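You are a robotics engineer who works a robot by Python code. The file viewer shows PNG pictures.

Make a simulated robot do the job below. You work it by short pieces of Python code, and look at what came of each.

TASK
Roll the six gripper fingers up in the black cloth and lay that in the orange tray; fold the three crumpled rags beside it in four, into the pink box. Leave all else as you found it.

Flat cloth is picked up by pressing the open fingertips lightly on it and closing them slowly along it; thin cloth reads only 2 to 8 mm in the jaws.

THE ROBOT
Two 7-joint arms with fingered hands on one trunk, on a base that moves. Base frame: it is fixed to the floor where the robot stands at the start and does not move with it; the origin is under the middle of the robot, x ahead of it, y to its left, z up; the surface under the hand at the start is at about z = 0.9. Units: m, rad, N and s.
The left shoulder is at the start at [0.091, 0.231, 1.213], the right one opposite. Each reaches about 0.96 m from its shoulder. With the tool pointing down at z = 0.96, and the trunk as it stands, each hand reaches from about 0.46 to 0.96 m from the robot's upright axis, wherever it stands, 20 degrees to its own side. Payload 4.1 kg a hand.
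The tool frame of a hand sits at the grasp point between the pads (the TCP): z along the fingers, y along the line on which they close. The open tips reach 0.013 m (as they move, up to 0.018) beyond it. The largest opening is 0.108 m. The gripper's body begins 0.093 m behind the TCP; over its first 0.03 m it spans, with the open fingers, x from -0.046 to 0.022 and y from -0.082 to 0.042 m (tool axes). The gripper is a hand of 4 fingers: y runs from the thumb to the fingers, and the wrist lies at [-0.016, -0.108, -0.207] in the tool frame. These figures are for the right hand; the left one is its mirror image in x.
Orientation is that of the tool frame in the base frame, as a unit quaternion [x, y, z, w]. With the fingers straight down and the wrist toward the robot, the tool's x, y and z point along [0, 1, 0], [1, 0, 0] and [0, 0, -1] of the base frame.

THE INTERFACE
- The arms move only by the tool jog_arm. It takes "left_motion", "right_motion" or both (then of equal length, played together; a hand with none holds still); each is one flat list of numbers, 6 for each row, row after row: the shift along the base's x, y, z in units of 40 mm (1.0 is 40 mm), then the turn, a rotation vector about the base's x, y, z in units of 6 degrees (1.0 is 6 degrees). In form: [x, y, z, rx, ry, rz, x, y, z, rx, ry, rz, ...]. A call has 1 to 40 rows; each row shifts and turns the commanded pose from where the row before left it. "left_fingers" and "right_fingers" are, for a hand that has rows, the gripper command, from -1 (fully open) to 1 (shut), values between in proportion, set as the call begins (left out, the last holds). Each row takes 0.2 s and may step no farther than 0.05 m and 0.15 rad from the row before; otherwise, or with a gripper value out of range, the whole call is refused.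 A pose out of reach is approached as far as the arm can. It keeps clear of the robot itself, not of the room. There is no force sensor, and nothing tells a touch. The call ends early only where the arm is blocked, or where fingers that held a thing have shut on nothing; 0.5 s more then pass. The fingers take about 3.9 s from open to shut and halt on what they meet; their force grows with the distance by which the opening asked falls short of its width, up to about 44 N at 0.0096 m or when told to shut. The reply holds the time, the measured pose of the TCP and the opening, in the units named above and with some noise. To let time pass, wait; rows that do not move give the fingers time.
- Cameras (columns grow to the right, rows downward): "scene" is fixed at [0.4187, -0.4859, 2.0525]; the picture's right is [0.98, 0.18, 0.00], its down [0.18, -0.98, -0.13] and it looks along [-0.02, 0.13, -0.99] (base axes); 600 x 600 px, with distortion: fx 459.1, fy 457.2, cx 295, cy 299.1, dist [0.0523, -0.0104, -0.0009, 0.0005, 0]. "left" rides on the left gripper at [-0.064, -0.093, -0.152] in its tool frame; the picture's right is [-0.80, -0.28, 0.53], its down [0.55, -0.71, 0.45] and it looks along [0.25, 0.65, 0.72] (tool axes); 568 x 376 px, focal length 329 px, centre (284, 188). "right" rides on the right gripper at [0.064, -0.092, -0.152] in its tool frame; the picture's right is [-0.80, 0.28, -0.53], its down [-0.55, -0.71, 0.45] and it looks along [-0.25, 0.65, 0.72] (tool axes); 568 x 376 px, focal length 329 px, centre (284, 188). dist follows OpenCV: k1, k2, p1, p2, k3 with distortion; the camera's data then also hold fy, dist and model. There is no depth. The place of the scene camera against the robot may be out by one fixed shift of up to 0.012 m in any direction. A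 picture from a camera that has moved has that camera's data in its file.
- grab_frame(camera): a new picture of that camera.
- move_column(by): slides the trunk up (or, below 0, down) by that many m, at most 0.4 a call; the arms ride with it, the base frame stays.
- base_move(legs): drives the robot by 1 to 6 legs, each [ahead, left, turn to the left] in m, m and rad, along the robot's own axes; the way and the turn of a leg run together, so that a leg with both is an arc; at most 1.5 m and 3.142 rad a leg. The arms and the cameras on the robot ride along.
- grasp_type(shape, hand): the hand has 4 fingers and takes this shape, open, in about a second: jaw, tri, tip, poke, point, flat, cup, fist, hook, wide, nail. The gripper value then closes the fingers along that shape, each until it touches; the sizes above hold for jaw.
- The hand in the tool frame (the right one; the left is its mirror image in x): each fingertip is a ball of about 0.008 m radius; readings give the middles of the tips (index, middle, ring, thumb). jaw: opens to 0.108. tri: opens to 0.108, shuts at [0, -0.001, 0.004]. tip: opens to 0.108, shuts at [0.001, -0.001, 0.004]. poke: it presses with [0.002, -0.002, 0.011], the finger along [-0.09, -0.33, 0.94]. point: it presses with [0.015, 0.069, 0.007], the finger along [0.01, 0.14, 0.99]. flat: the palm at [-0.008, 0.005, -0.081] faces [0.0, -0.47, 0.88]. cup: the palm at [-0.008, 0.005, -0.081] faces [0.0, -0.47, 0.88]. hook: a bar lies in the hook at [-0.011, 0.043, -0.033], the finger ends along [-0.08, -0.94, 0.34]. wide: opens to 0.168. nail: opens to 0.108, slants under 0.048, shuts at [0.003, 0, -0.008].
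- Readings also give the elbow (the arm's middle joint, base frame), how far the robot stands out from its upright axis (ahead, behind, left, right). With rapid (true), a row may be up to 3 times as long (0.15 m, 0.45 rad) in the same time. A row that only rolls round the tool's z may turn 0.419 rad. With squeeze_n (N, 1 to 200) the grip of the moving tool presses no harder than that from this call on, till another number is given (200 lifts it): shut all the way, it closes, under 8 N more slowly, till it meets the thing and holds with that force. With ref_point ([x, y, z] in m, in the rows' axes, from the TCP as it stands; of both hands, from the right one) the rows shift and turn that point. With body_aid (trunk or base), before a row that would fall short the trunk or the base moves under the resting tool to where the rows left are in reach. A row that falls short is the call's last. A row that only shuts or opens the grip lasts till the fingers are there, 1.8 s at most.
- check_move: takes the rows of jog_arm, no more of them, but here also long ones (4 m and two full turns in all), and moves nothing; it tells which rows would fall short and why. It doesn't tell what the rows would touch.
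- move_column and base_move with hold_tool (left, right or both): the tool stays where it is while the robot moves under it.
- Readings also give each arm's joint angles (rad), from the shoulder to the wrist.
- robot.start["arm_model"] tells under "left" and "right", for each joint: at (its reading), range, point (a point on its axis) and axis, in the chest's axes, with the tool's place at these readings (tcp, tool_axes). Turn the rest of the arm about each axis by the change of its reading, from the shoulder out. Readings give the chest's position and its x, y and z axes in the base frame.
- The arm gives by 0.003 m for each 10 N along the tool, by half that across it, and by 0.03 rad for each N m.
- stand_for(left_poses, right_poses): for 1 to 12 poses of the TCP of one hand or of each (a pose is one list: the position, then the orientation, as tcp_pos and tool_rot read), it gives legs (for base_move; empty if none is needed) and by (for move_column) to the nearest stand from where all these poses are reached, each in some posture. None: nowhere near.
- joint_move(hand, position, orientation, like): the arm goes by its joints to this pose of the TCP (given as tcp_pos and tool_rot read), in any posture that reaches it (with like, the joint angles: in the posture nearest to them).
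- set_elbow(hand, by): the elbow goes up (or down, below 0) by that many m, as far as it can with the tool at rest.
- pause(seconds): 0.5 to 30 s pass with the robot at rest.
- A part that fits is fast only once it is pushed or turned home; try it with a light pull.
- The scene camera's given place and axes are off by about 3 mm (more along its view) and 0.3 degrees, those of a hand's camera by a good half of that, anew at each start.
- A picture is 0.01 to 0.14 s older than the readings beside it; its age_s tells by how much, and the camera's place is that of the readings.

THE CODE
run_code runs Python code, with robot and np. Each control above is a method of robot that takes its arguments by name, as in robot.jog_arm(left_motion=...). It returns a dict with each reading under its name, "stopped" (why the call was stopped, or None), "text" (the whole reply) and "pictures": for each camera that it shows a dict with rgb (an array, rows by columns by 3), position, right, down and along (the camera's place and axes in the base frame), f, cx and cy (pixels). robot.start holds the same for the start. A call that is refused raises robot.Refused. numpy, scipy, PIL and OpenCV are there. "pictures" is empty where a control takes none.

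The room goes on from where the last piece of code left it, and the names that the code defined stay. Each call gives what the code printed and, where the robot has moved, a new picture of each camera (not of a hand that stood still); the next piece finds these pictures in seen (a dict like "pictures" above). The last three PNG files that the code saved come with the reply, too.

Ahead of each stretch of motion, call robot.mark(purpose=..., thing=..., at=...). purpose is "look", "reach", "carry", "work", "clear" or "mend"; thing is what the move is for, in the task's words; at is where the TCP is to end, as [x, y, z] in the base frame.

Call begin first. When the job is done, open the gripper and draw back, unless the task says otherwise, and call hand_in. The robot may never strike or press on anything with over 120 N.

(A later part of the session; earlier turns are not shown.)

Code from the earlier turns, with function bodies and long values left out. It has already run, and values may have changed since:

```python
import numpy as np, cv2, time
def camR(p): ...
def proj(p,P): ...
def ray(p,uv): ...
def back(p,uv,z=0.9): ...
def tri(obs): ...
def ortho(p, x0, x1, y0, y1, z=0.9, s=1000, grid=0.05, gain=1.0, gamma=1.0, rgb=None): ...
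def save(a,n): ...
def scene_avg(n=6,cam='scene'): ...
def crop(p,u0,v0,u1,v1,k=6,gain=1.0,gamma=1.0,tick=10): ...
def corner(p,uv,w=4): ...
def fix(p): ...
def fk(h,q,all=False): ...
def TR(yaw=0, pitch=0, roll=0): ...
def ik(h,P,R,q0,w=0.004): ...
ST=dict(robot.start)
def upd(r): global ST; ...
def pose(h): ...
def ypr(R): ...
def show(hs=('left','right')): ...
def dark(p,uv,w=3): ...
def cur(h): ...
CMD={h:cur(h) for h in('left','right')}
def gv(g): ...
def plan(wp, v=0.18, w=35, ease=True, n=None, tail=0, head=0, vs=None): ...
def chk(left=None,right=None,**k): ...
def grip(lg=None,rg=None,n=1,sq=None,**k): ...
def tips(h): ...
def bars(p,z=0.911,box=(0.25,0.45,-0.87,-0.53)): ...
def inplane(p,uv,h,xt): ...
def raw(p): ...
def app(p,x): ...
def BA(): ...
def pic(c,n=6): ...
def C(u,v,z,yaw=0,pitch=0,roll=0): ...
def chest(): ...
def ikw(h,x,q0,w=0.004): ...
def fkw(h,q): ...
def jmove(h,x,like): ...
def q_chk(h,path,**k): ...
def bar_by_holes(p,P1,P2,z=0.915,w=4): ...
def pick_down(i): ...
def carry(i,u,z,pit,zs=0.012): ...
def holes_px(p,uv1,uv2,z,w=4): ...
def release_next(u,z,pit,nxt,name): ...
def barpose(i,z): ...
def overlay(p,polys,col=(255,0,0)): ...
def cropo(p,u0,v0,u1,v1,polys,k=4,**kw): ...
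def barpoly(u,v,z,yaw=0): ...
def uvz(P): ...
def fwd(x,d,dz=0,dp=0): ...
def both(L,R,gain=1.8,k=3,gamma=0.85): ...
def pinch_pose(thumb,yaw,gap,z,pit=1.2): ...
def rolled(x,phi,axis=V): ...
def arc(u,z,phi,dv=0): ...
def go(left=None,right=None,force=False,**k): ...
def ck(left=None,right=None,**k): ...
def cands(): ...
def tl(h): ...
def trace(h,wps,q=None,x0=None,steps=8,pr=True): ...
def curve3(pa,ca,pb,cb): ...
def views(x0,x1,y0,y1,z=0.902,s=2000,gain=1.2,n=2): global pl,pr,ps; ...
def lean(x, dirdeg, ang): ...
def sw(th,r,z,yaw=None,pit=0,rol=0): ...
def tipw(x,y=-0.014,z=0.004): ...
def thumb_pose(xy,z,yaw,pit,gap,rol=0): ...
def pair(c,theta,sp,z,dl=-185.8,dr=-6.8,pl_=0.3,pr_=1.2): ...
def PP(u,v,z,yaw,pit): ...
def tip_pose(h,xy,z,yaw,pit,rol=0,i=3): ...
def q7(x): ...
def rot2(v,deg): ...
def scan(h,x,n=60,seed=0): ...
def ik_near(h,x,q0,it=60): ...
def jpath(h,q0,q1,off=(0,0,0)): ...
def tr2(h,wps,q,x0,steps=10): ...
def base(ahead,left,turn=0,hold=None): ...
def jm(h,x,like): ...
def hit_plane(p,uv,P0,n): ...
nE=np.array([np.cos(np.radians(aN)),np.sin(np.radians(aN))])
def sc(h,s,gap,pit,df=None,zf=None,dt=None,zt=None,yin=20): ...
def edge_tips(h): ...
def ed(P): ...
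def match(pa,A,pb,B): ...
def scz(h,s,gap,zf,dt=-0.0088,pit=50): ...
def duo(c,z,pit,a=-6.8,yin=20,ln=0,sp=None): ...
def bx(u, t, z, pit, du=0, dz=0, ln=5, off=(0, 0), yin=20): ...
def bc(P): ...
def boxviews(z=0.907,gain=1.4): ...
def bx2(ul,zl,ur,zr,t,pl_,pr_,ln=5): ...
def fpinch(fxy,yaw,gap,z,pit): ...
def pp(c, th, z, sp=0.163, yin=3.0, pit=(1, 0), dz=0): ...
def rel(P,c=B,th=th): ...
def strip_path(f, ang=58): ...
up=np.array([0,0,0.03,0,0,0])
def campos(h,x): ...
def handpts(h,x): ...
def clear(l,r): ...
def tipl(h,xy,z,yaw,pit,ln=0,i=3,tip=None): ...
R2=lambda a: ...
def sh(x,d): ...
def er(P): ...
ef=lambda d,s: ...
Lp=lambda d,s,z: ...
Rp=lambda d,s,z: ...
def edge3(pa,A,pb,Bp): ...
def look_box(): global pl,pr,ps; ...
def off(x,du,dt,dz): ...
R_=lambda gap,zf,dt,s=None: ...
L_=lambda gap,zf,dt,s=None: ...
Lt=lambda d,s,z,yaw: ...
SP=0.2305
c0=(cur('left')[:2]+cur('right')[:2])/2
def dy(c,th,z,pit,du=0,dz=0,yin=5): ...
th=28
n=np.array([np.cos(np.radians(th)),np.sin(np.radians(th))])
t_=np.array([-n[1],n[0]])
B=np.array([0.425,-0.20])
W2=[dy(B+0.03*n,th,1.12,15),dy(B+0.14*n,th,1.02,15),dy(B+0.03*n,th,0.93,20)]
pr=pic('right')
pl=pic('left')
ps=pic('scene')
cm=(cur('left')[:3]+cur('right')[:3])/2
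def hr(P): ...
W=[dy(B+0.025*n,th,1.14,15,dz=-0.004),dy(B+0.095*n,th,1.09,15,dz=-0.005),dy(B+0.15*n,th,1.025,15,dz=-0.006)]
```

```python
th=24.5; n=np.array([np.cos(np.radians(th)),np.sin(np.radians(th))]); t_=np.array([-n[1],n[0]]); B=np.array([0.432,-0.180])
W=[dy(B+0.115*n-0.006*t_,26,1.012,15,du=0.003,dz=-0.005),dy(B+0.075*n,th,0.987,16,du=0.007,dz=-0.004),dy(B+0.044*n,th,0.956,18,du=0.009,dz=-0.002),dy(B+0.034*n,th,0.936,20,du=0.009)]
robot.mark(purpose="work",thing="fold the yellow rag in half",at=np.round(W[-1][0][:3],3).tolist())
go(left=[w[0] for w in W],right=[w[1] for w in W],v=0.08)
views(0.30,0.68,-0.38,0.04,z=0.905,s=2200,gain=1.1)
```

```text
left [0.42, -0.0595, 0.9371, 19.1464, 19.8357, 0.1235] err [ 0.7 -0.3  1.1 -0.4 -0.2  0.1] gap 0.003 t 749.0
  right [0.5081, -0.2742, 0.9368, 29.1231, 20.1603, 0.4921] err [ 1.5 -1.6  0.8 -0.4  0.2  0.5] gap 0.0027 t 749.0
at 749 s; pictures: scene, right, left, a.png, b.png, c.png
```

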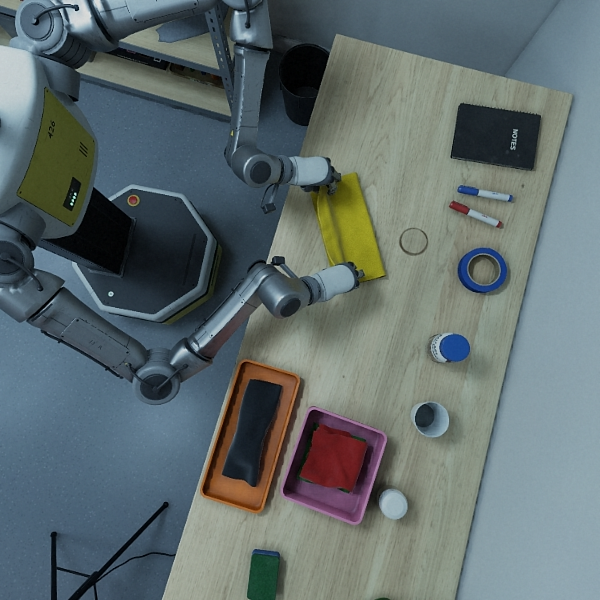

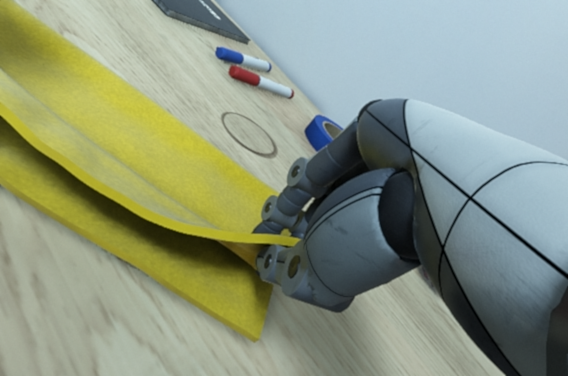

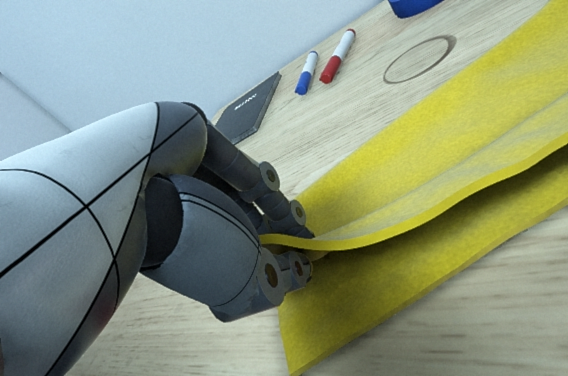

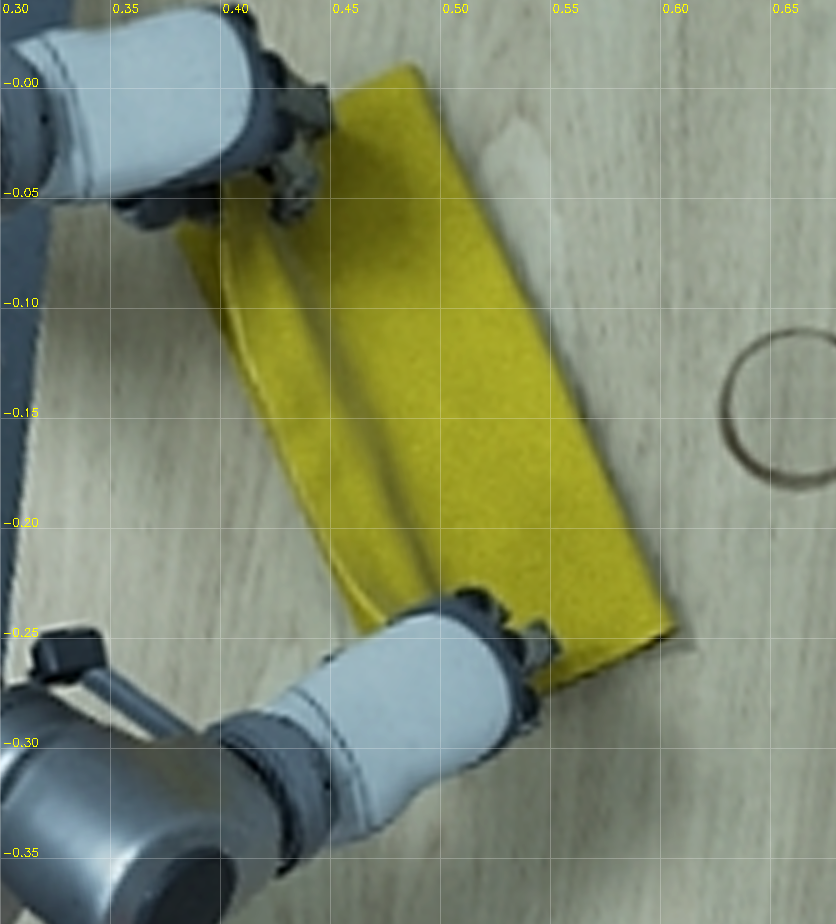

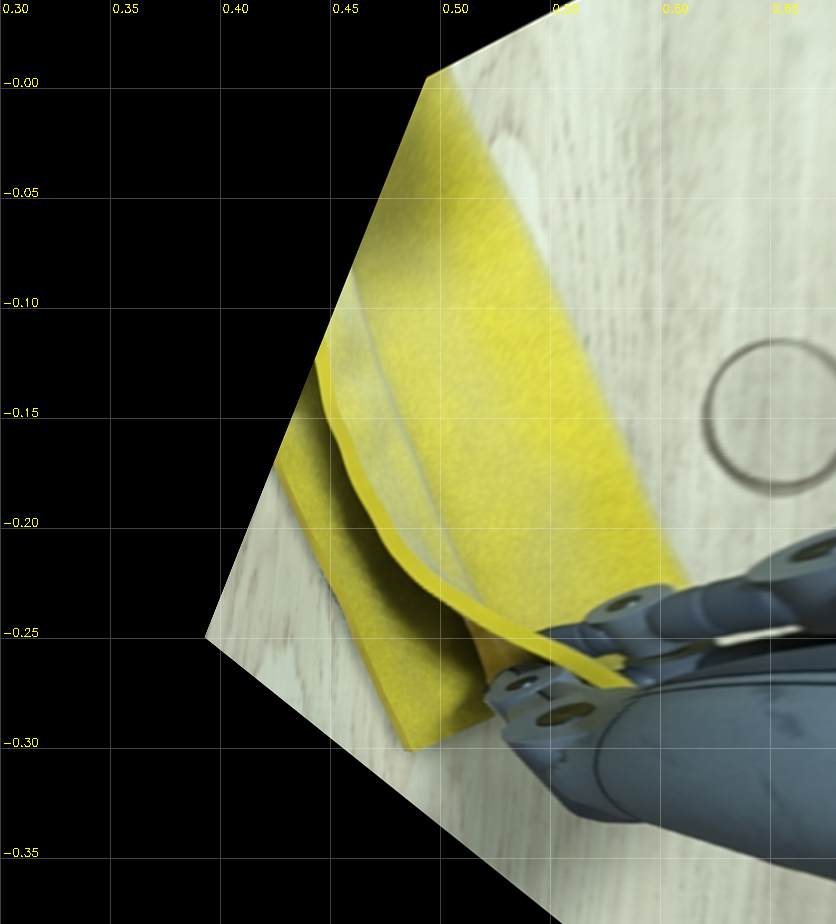

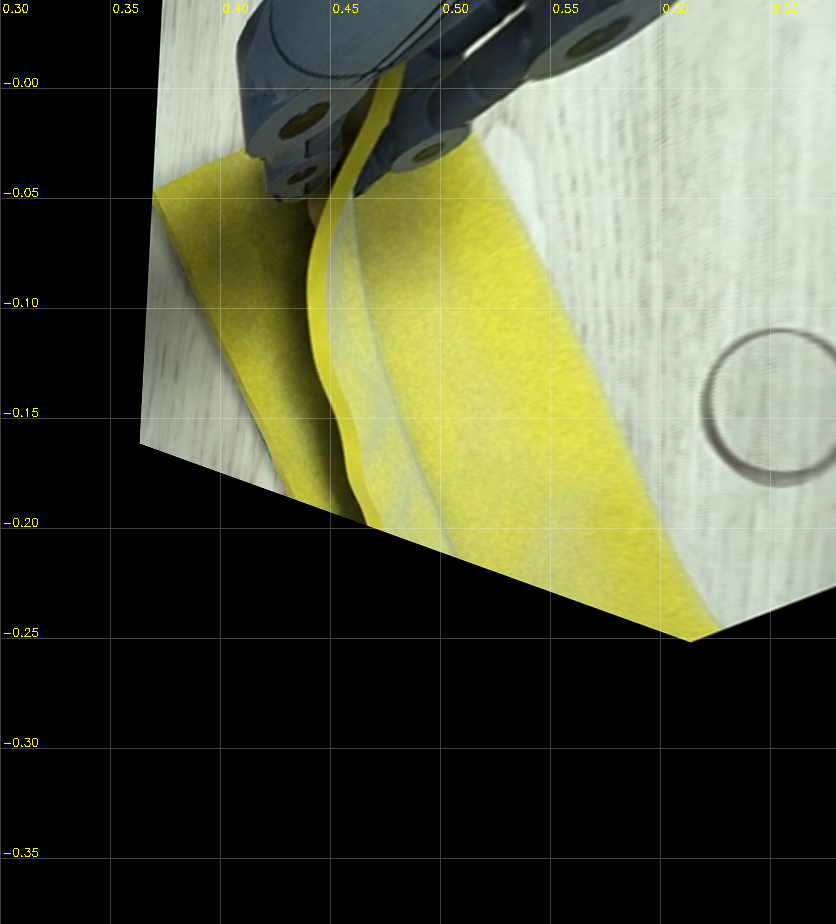

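```python
W=[dy(B+0.040*n,th,0.925,26,du=0.009)]
go(left=[W[0][0]],right=[W[0][1]],v=0.04)
robot.mark(purpose="clear",thing="yellow rag",at=[0.38,-0.01,0.99])
go(left=[W[0][0]],right=[W[0][1]],lg=0.022,rg=0.022,n=4,ease=False)
def off2(x,du,dt,dz): x=np.array(x).copy(); x[:2]+=n*du+t_*dt; x[2]+=dz; return x
l,r=W[0]
go(left=[off2(l,-0.006,0.02,0.004),off2(l,-0.012,0.04,0.012),off2(l,-0.015,0.048,0.06)],right=[off2(r,-0.006,-0.02,0.004),off2(r,-0.012,-0.04,0.012),off2(r,-0.015,-0.048,0.06)],vs=[0.04,0.05,0.1])
views(0.30,0.68,-0.38,0.04,z=0.907,s=2200,gain=1.1)
```

```text
left [0.4248, -0.0568, 0.926, 19.3141, 25.8462, -0.0894] err [ 0.1 -0.   1.  -0.2 -0.2 -0.1] gap 0.003 t 750.1
  right [0.5136, -0.2719, 0.9261, 29.2524, 26.0312, 0.3929] err [ 1.5 -1.8  1.1 -0.2  0.   0.4] gap 0.0027 t 750.1
  left [0.4251, -0.0573, 0.9259, 19.3141, 25.8462, -0.0894] err [ 0.4 -0.5  0.9 -0.2 -0.2 -0.1] gap 0.0251 t 751.7
  right [0.5138, -0.2718, 0.9261, 29.2524, 26.0312, 0.3929] err [ 1.7 -1.7  1.1 -0.2  0.   0.4] gap 0.0205 t 751.7
  left [0.3918, -0.0193, 0.9852, 19.3141, 25.8462, -0.0894] err [ 0.6 -0.   0.2 -0.2 -0.2 -0.1] gap 0.0254 t 754.6
  right [0.52, -0.3216, 0.9854, 29.2524, 26.0312, 0.3929] err [ 1.7 -1.6  0.4 -0.2  0.   0.4] gap 0.0205 t 754.6
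at 755 s; pictures: scene, right, left, a.png, b.png, c.png
```

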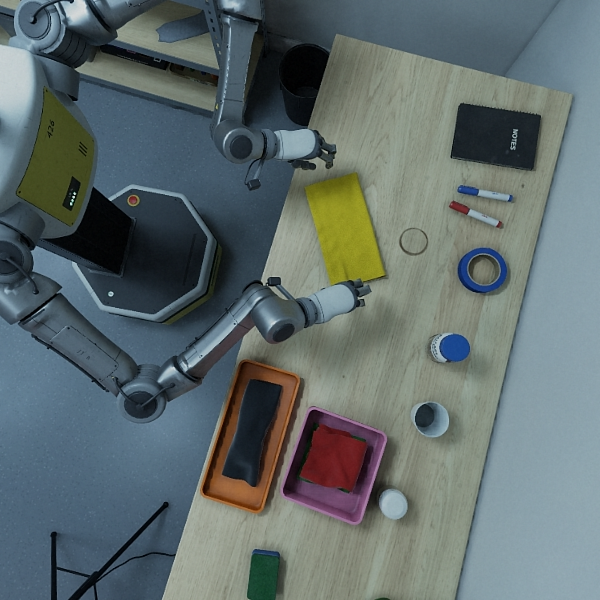

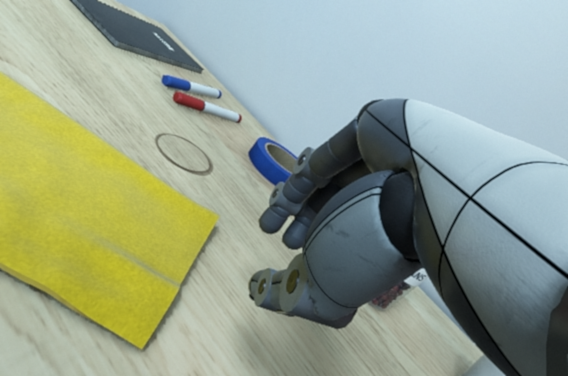

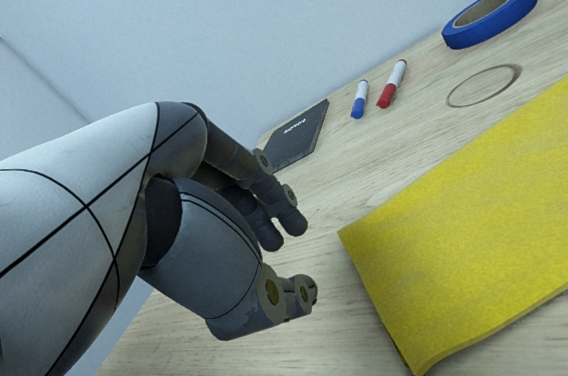

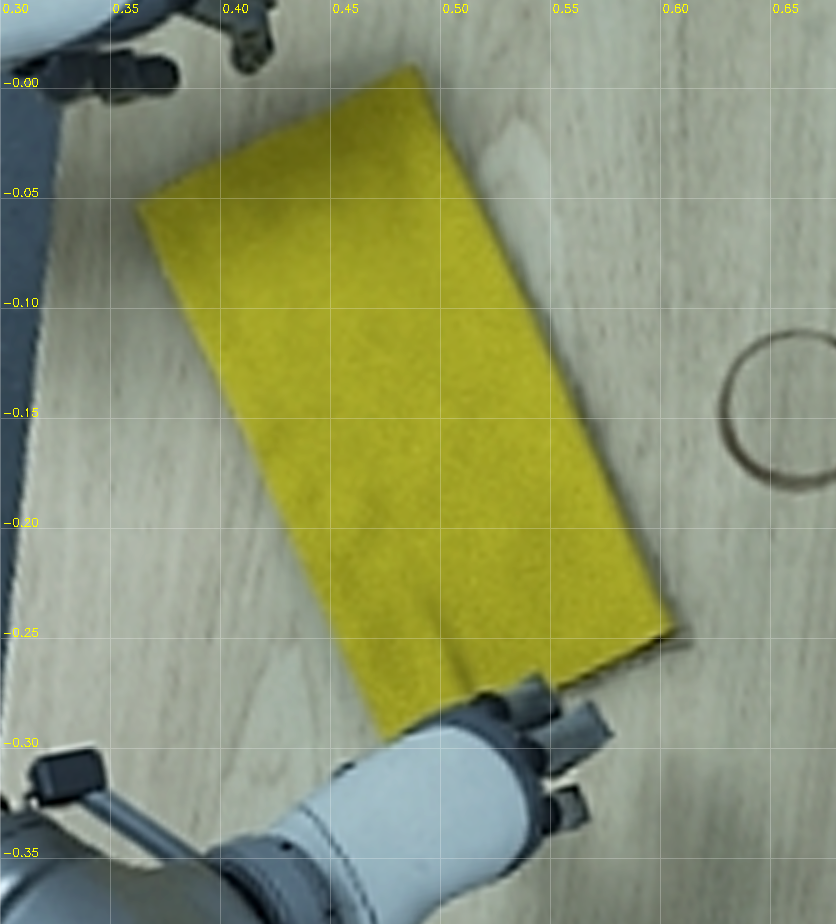

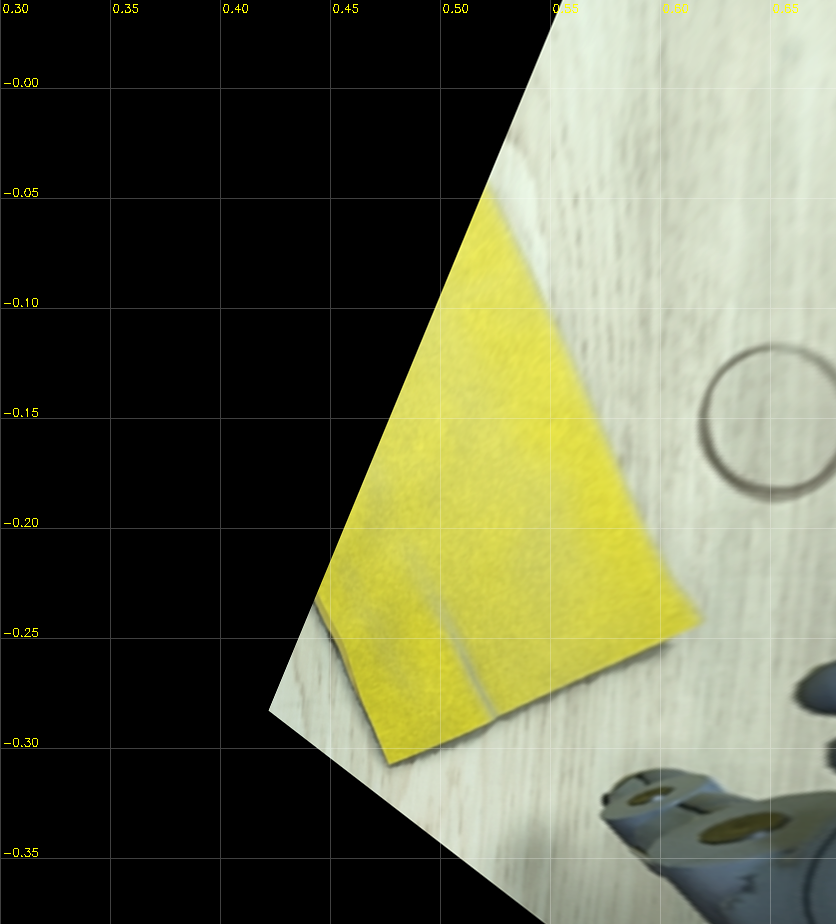

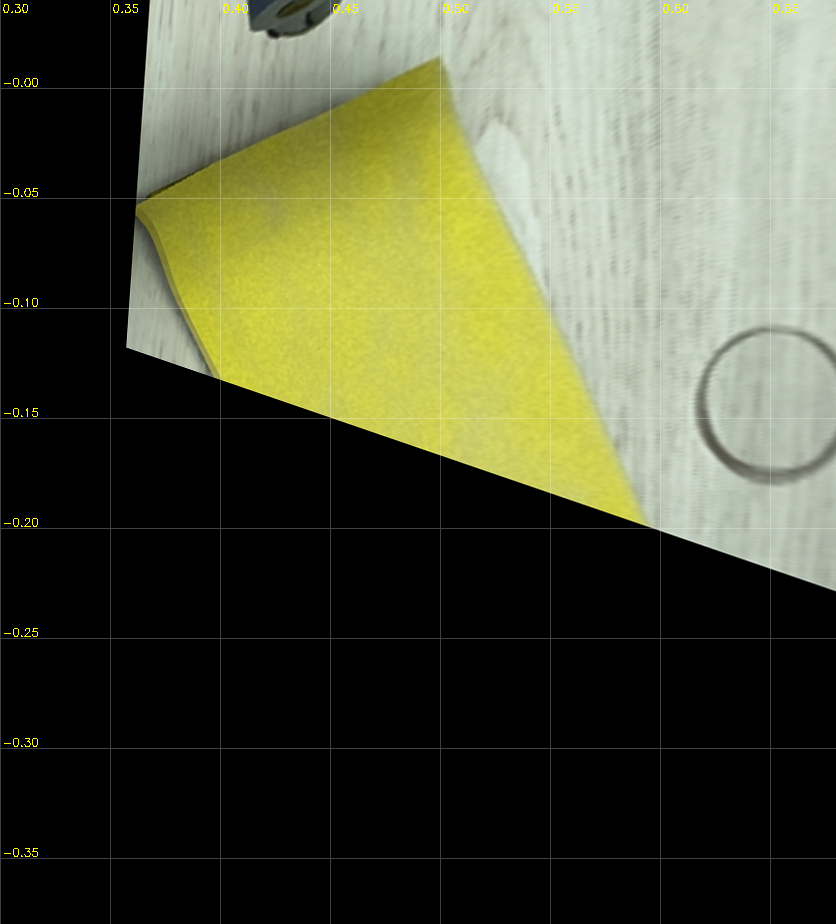

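```python
EL=np.array([0.425,-0.0215]); PL=EL-0.055*t_; PR=EL-0.245*t_
ET=ef(-0.019,0.14); ANG=59
Lw=[];Rw=[]
M0=(PL+PR)/2; M1=ET+R2(ANG)@(M0-EL)
for f in np.linspace(0,1,6):
    M=M0+(M1-M0)*f**1.3; a=M+R2(ANG*f)@(PL-M0); b=M+R2(ANG*f)@(PR-M0)
    Lw.append(tipl('left',a,0.9115,-22+36*f,22,8)); Rw.append(tipl('right',b,0.9115,6+36*f,14,13))
    print(np.round(er(np.r_[M+R2(ANG*f)@(np.array([0.362,-0.053])-M0),0]),3),np.round(er(np.r_[M+R2(ANG*f)@(np.array([0.488,0.01])-M0),0]),3))
print(np.round(Lw,3));print(np.round(Rw,3))
print(ck(left=[Lw[0]+up]+Lw,right=[Rw[0]+up]+Rw))
print([clear(l,r) for l,r in zip(Lw,Rw)])
q=np.array(ST['left_joint angles'])
for l in Lw:
    q,e,pts=ik_near('left',l,q);print(np.round(pts[3],2),np.round(q,2))
```

```text
[0.035 0.302 0.   ] [0.153 0.38  0.   ]
[0.015 0.264 0.   ] [0.114 0.363 0.   ]
[-0.002  0.218  0.   ] [0.075 0.336 0.   ]
[-0.012  0.169  0.   ] [0.039 0.301 0.   ]
[-0.017  0.119  0.   ] [0.006 0.258 0.   ]
[-0.016  0.07   0.   ] [-0.022  0.21   0.   ]
[[  0.464  -0.078   0.922 -18.782  21.775  -8.619]
 [  0.442  -0.094   0.922 -11.582  21.775  -8.619]
 [  0.419  -0.117   0.922  -4.382  21.775  -8.619]
 [  0.397  -0.145   0.922   2.818  21.775  -8.619]
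 [  0.377  -0.176   0.922  10.018  21.775  -8.619]
 [  0.36   -0.21    0.922  17.218  21.775  -8.619]]
[[ 0.546 -0.243  0.919  2.79  13.634 13.384]
 [ 0.556 -0.239  0.919  9.99  13.634 13.384]
 [ 0.561 -0.236  0.919 17.19  13.634 13.384]
 [ 0.561 -0.232  0.919 24.39  13.634 13.384]
 [ 0.557 -0.228  0.919 31.59  13.634 13.384]
 [ 0.547 -0.223  0.919 38.79  13.634 13.384]]
(19, 'every row is in reach')
[(np.float64(0.149), 4, 10), (np.float64(0.139), 4, 10), (np.float64(0.129), 4, 10), (np.float64(0.119), 4, 10), (np.float64(0.109), 4, 10), (np.float64(0.1), 4, 10)]
[0.15 0.27 1.23] [ 1.47  0.98 -1.95  1.77 -0.14 -0.5   2.2 ]
[0.16 0.25 1.24] [ 1.52  0.94 -2.01  1.9  -0.04 -0.76  2.23]
[0.17 0.23 1.24] [ 1.55  0.86 -2.02  2.    0.07 -1.01  2.27]
[0.19 0.19 1.23] [ 1.56  0.76 -2.    2.06  0.19 -1.26  2.33]
[0.21 0.14 1.22] [ 1.57  0.63 -1.95  2.08  0.32 -1.47  2.4 ]
[0.22 0.09 1.21] [ 1.57  0.49 -1.89  2.05  0.47 -1.66  2.47]
at 755 s; pictures: scene
```

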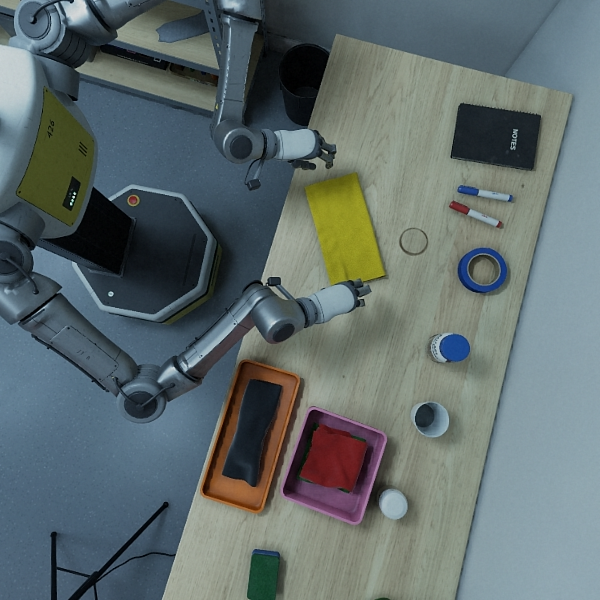

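```python
robot.mark(purpose="reach",thing="yellow rag, to turn it for the second fold",at=np.round(Lw[0][:3],3).tolist())
go(left=[Lw[0]+up,Lw[0]],right=[Rw[0]+up,Rw[0]],vs=[0.12,0.05])
print(tips('left')[3],tips('right')[3])
robot.mark(purpose="work",thing="slide the yellow rag's end to the table's edge",at=np.round(Lw[-1][:3],3).tolist())
go(left=Lw[1:],right=Rw[1:],v=0.06,w=20)
print(edge_tips('left')[2],edge_tips('right')[2])
views(0.22,0.62,-0.36,-0.06,gain=1.1,s=2400,z=0.907)
```

```text
left [0.4633, -0.0763, 0.9239, -18.9071, 21.4786, -8.6104] err [-0.8  1.6  2.2 -0.1 -0.3  0. ] gap 0.023 t 757.9
  right [0.5469, -0.2439, 0.9219, 2.5289, 13.8846, 13.6078] err [ 1.2 -0.6  3.  -0.3  0.3  0.2] gap 0.0205 t 757.9
[ 0.4484 -0.0704  0.9145] [ 0.5299 -0.2457  0.9138]
  left [0.3609, -0.2094, 0.9241, 17.0027, 21.6982, -8.6194] err [ 0.5  0.1  2.4 -0.2 -0.1 -0. ] gap 0.0257 t 761.6
  right [0.5493, -0.225, 0.9214, 38.5283, 13.8097, 13.7226] err [ 2.2 -1.6  2.5 -0.3  0.2  0.3] gap 0.0224 t 761.6
[0.0369, 0.1406, 0.9142] [0.2298, 0.1409, 0.9135]
at 762 s; pictures: scene, right, left, a.png, b.png, c.png
```

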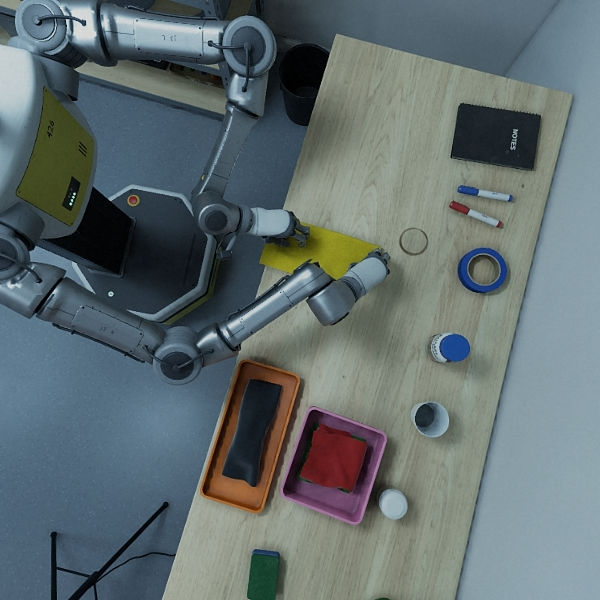

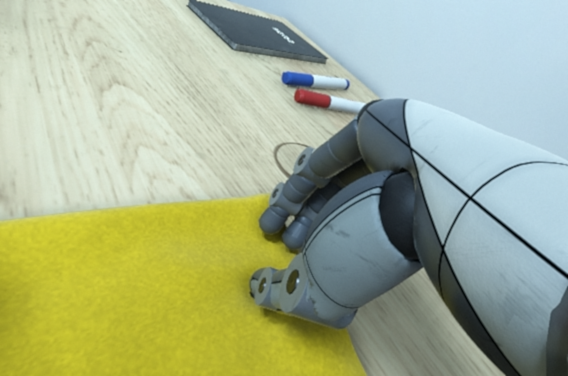

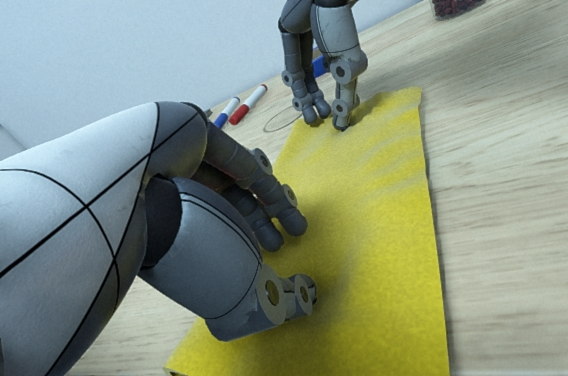

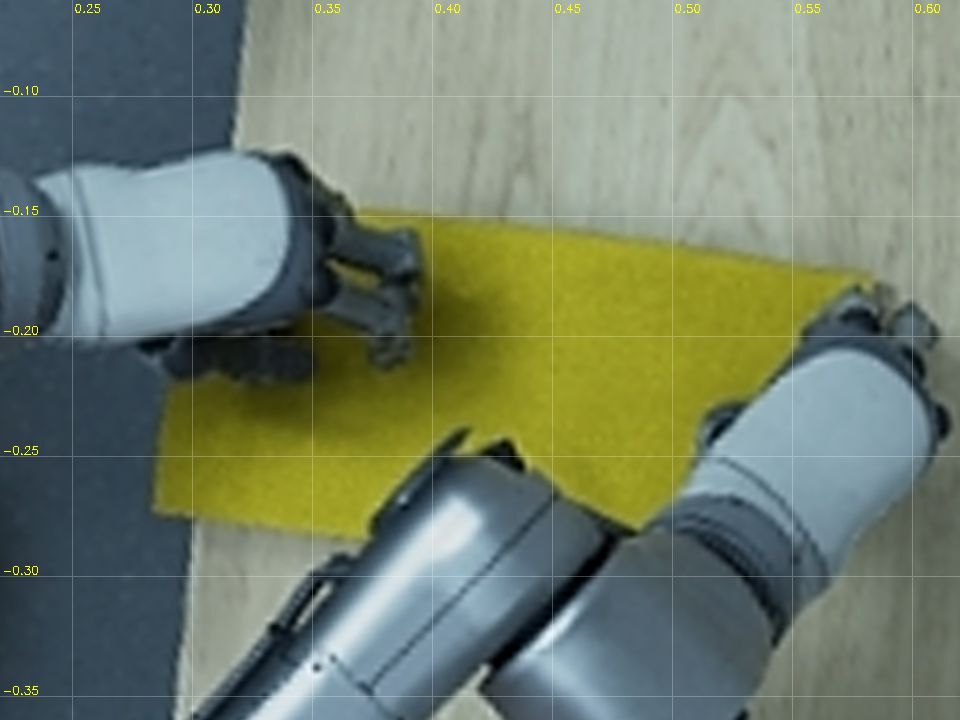

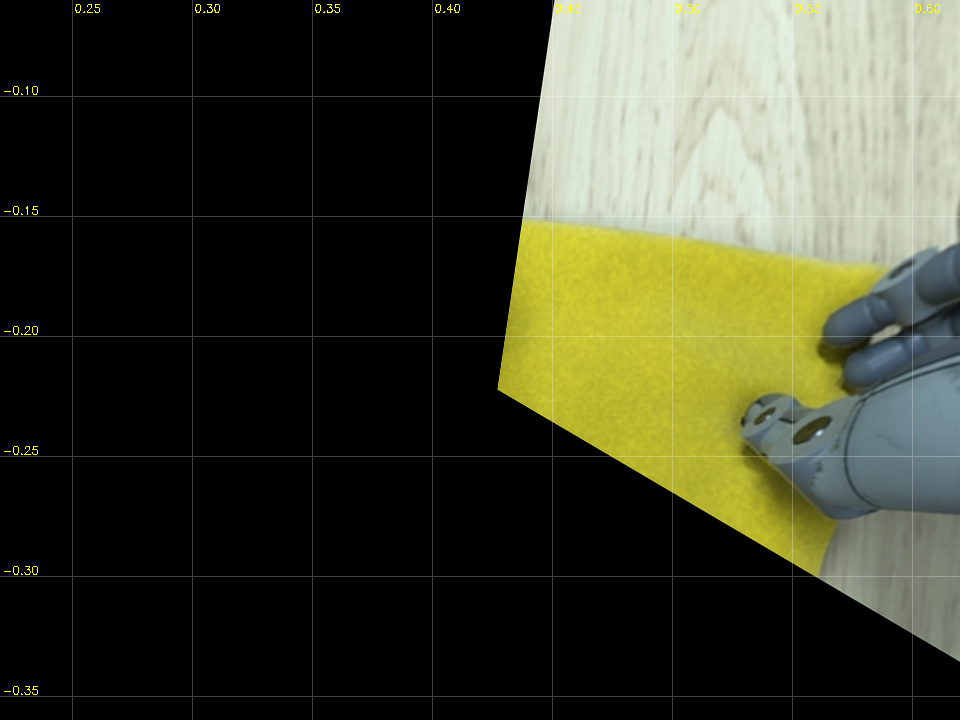

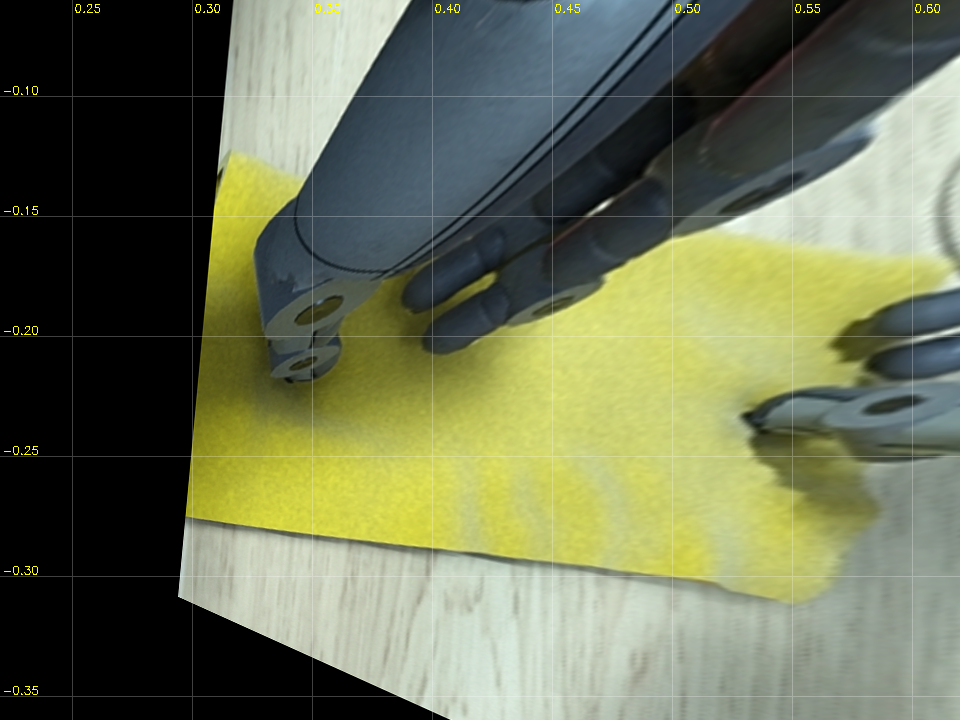

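```python
sL,sR=0.192,0.101
L_=lambda gap,zf,dt,pit=50:sc('left',sL,gap,pit,dt=dt,zf=zf,yin=20)
R_=lambda gap,zf,dt,pit=50:sc('right',sR,gap,pit,dt=dt,zf=zf,yin=20)
l=CMD['left'].copy();r=CMD['right'].copy()
Lq=[l+[0,0,0.025,0,0,0],np.array([0.315,-0.165,0.975,-8,34,-4]),L_(0.055,0.975,-0.055,47)]
Rq=[r+[0,0,0.025,0,0,0],np.array([0.41,-0.27,0.985,26,28,8]),R_(0.055,0.975,-0.055,47)]
for k in range(2):
    for f in (0.33,0.66,1): print(clear(Lq[k]+(Lq[k+1]-Lq[k])*f,Rq[k]+(Rq[k+1]-Rq[k])*f))
Lx=[L_(0.055,0.917,-0.012),duo((0.33,-0.205),1.0,40,ln=5,sp=0.09)[0],duo((0.40,-0.21),1.22,18,ln=8,sp=0.09)[0]]
Rx=[R_(0.055,0.917,-0.012),duo((0.33,-0.205),1.0,40,ln=5,sp=0.09)[1],duo((0.40,-0.21),1.22,18,ln=8,sp=0.09)[1]]
print(ck(left=Lq+Lx,right=Rq+Rx,v=0.24,w=42))
```

```text
(np.float64(0.094), 4, 10)
(np.float64(0.107), 4, 10)
(np.float64(0.124), 0, 1)
(np.float64(0.093), 2, 2)
(np.float64(0.065), 2, 2)
(np.float64(0.05), 2, 2)
(21, 'every row is in reach')
at 762 s; pictures: scene
```

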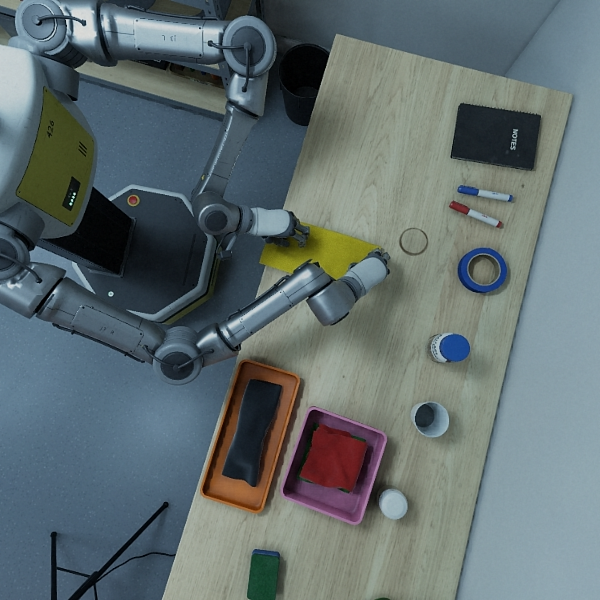

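```python
robot.mark(purpose="reach",thing="yellow rag's overhanging end",at=np.round(L_(0.055,0.92,-0.012)[:3],3).tolist())
go(left=Lq[:1],right=Rq[:1],v=0.07)
go(left=Lq[1:],right=Rq[1:],lg=0.055,rg=0.055,v=0.14,w=32)
show();print(edge_tips('left'),edge_tips('right'))
pr=pic('right');pl=pic('left');ps=pic('scene')
save(crop(pr,0,130,380,376,3,gain=1.3,tick=20),'a.png')
save(crop(pl,200,130,568,376,3,gain=1.3,tick=20),'b.png')
save(ortho(ps,0.22,0.62,-0.36,-0.06,z=0.907,s=2400,gain=1.2),'c.png')
```

```text
left [0.3601, -0.2088, 0.9472, 16.9787, 21.6328, -8.5213] err [-0.3  0.7  0.5 -0.2 -0.1  0.1] gap 0.0246 t 762.5
  right [0.5491, -0.225, 0.9451, 38.5283, 13.8097, 13.7226] err [ 2.  -1.6  1.2 -0.3  0.2  0.3] gap 0.023 t 762.5
  left [0.2791, -0.1604, 0.9524, -27.0075, 46.9828, -0.0343] err [ 0.3  1.3  0.6 -0.2 -0.  -0. ] gap 0.0543 t 765.3
  right [0.2714, -0.2381, 0.9532, 12.9833, 47.3683, 0.5118] err [ 1.6 -0.9  1.4 -0.2  0.4  0.5] gap 0.0524 t 765.3
left [0.2791, -0.1604, 0.9524] [-27.  47.  -0.] gap 0.0543 q [1.421, 0.826, -2.171, 2.271, -0.66, -1.456, 2.248] elb [0.171, 0.228, 1.189]
right [0.2714, -0.2381, 0.9532] [13.  47.4  0.5] gap 0.0524 q [0.171, 0.363, -0.867, 2.288, -0.695, -1.044, 0.913] elb [-0.104, -0.536, 0.83]
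t 765.3 stopped None base [-0.2637, -0.1871, -0.007] chest [-0.2574, -0.1854, 1.1873]
[[-0.0116, 0.1687, 0.9756], [-0.0059, 0.1846, 0.9753], [-0.0545, 0.1966, 0.9242]] [[-0.0106, 0.1253, 0.9752], [-0.0046, 0.1085, 0.9765], [-0.0519, 0.0983, 0.9254]]
at 765 s; pictures: scene, right, left, a.png, b.png, c.png
```

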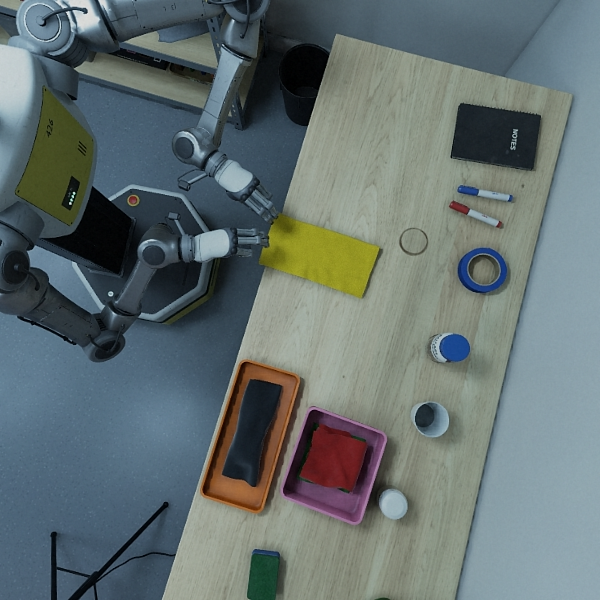

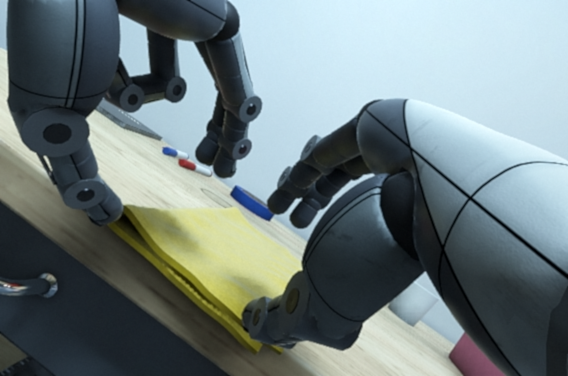

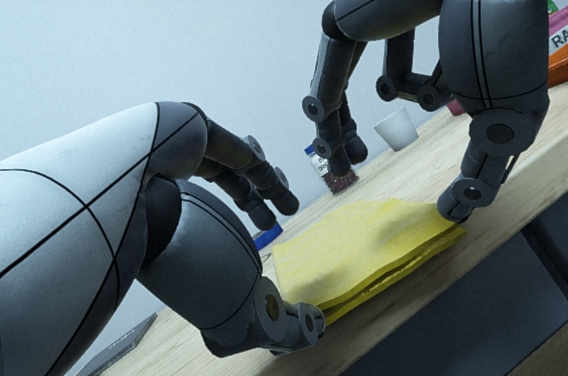

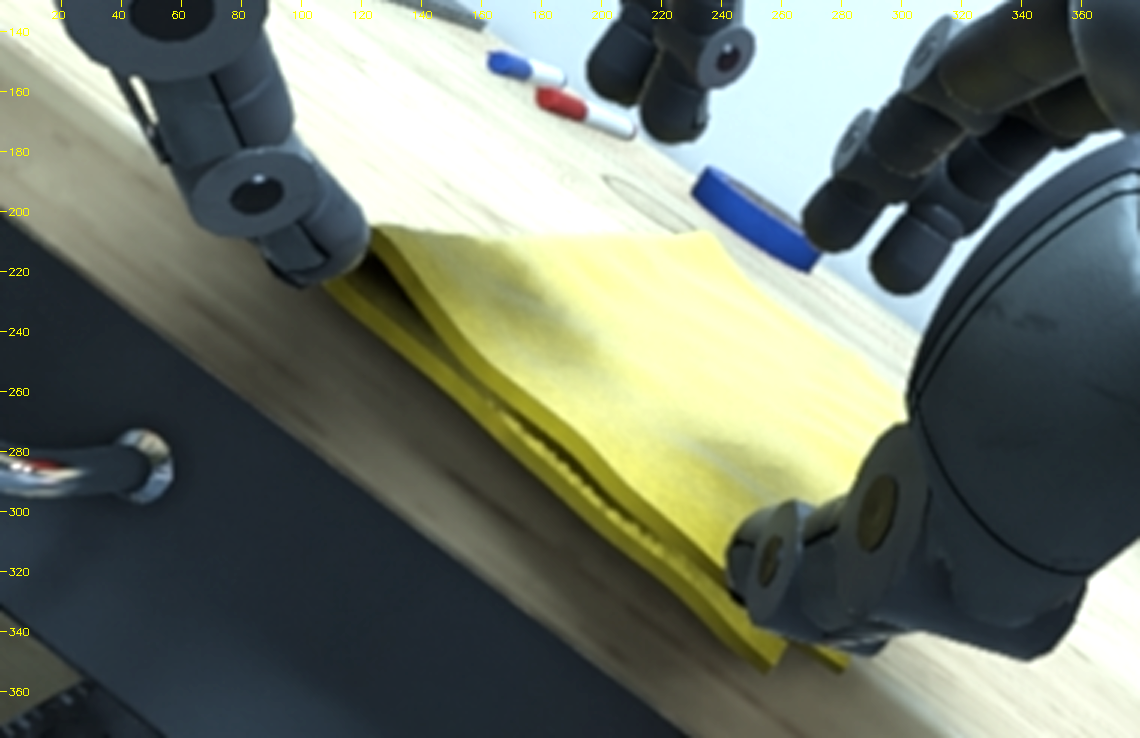

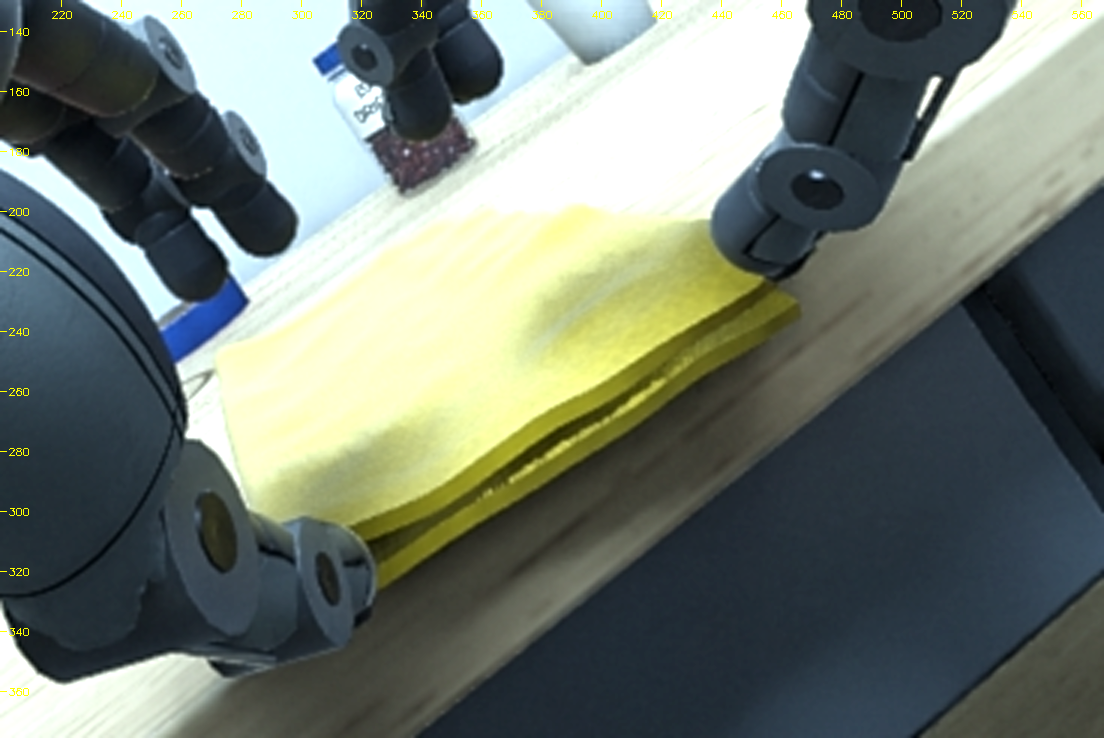

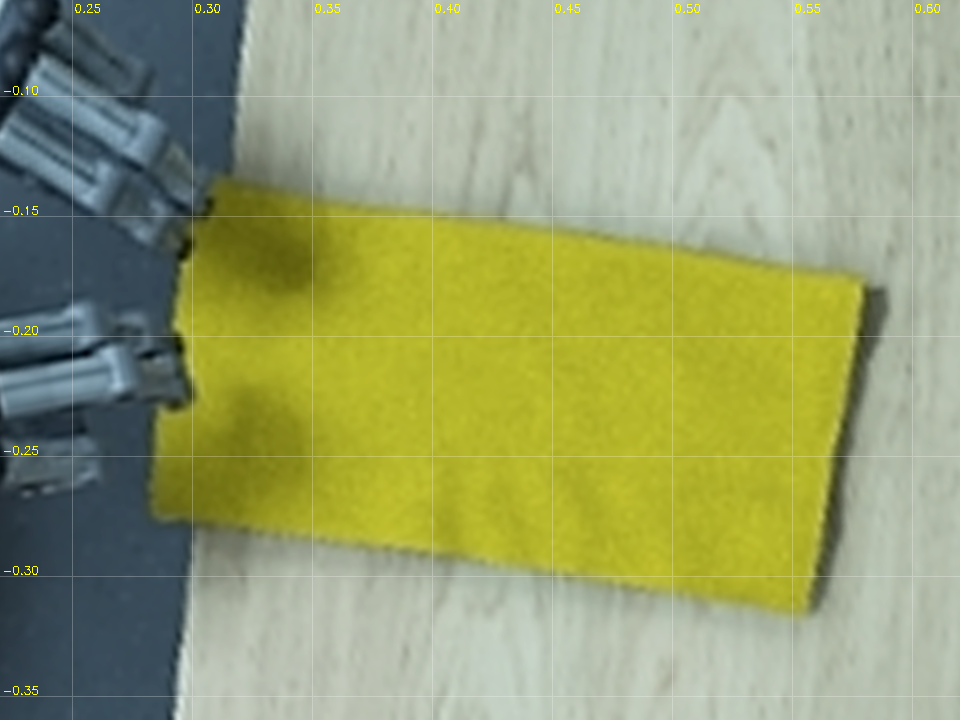

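```python
r=tri([(pr,(256,353)),(pl,(466,235))]);print(er(r[0]),r[1])
sL,sR=0.191,0.103
Lq=[L_(0.055,0.938,-0.045),L_(0.055,0.925,-0.033),L_(0.055,0.921,-0.0138)]
Rq=[R_(0.055,0.938,-0.045),R_(0.055,0.925,-0.033),R_(0.055,0.921,-0.0132)]
go(left=Lq,right=Rq,v=0.05)
print(edge_tips('left'),edge_tips('right'))
robot.mark(purpose="work",thing="pinch the yellow rag's end",at=np.round(L_(0.009,0.92,-0.014)[:3],3).tolist())
go(left=[L_(0.023,0.9168,-0.0128)],right=[R_(0.023,0.9165,-0.0122)],lg=0.023,rg=0.023,n=7,ease=False,tail=1)
print(edge_tips('left'),edge_tips('right'))
pr=pic('right');pl=pic('left');ps=pic('scene')
save(crop(pr,60,120,380,340,3,gain=1.4,tick=20),'a.png')
save(crop(pl,200,120,520,340,3,gain=1.4,tick=20),'b.png')
save(ortho(ps,0.22,0.62,-0.36,-0.06,z=0.907,s=2400,gain=1.2),'c.png')
```

```text
[-0.0169  0.0843  0.8915] [0.4182647455321618, 0.4112191145747955]
  left [0.3188, -0.1661, 0.8965, -26.9532, 49.9633, -0.2613] err [ 0.5  0.8  0.1 -0.2 -0.  -0.3] gap 0.0543 t 767.5
  right [0.3116, -0.2418, 0.8971, 13.2384, 50.2167, 0.0745] err [ 1.5 -1.3  0.7  0.   0.2  0.1] gap 0.0524 t 767.5
[[0.0273, 0.1682, 0.9211], [0.033, 0.1841, 0.9207], [-0.013, 0.1951, 0.8671]] [[0.0287, 0.1261, 0.9204], [0.0346, 0.1092, 0.9218], [-0.0102, 0.0997, 0.8683]]
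  left [0.31, -0.1621, 0.9053, -26.8554, 49.8493, -0.2405] err [-0.1  0.3  0.9 -0.1 -0.2 -0.2] gap 0.0203 t 770.3
  right [0.3023, -0.2444, 0.9062, 13.2384, 50.2167, 0.0745] err [ 1.2 -1.4  2.1  0.   0.2  0.1] gap 0.0159 t 770.3
[[0.0062, 0.1749, 0.9148], [0.0134, 0.1907, 0.9154], [-0.0113, 0.1903, 0.8922]] [[0.0054, 0.1174, 0.9131], [0.0117, 0.0994, 0.9125], [-0.0096, 0.1023, 0.8928]]
at 770 s; pictures: scene, right, left, a.png, b.png, c.png
```

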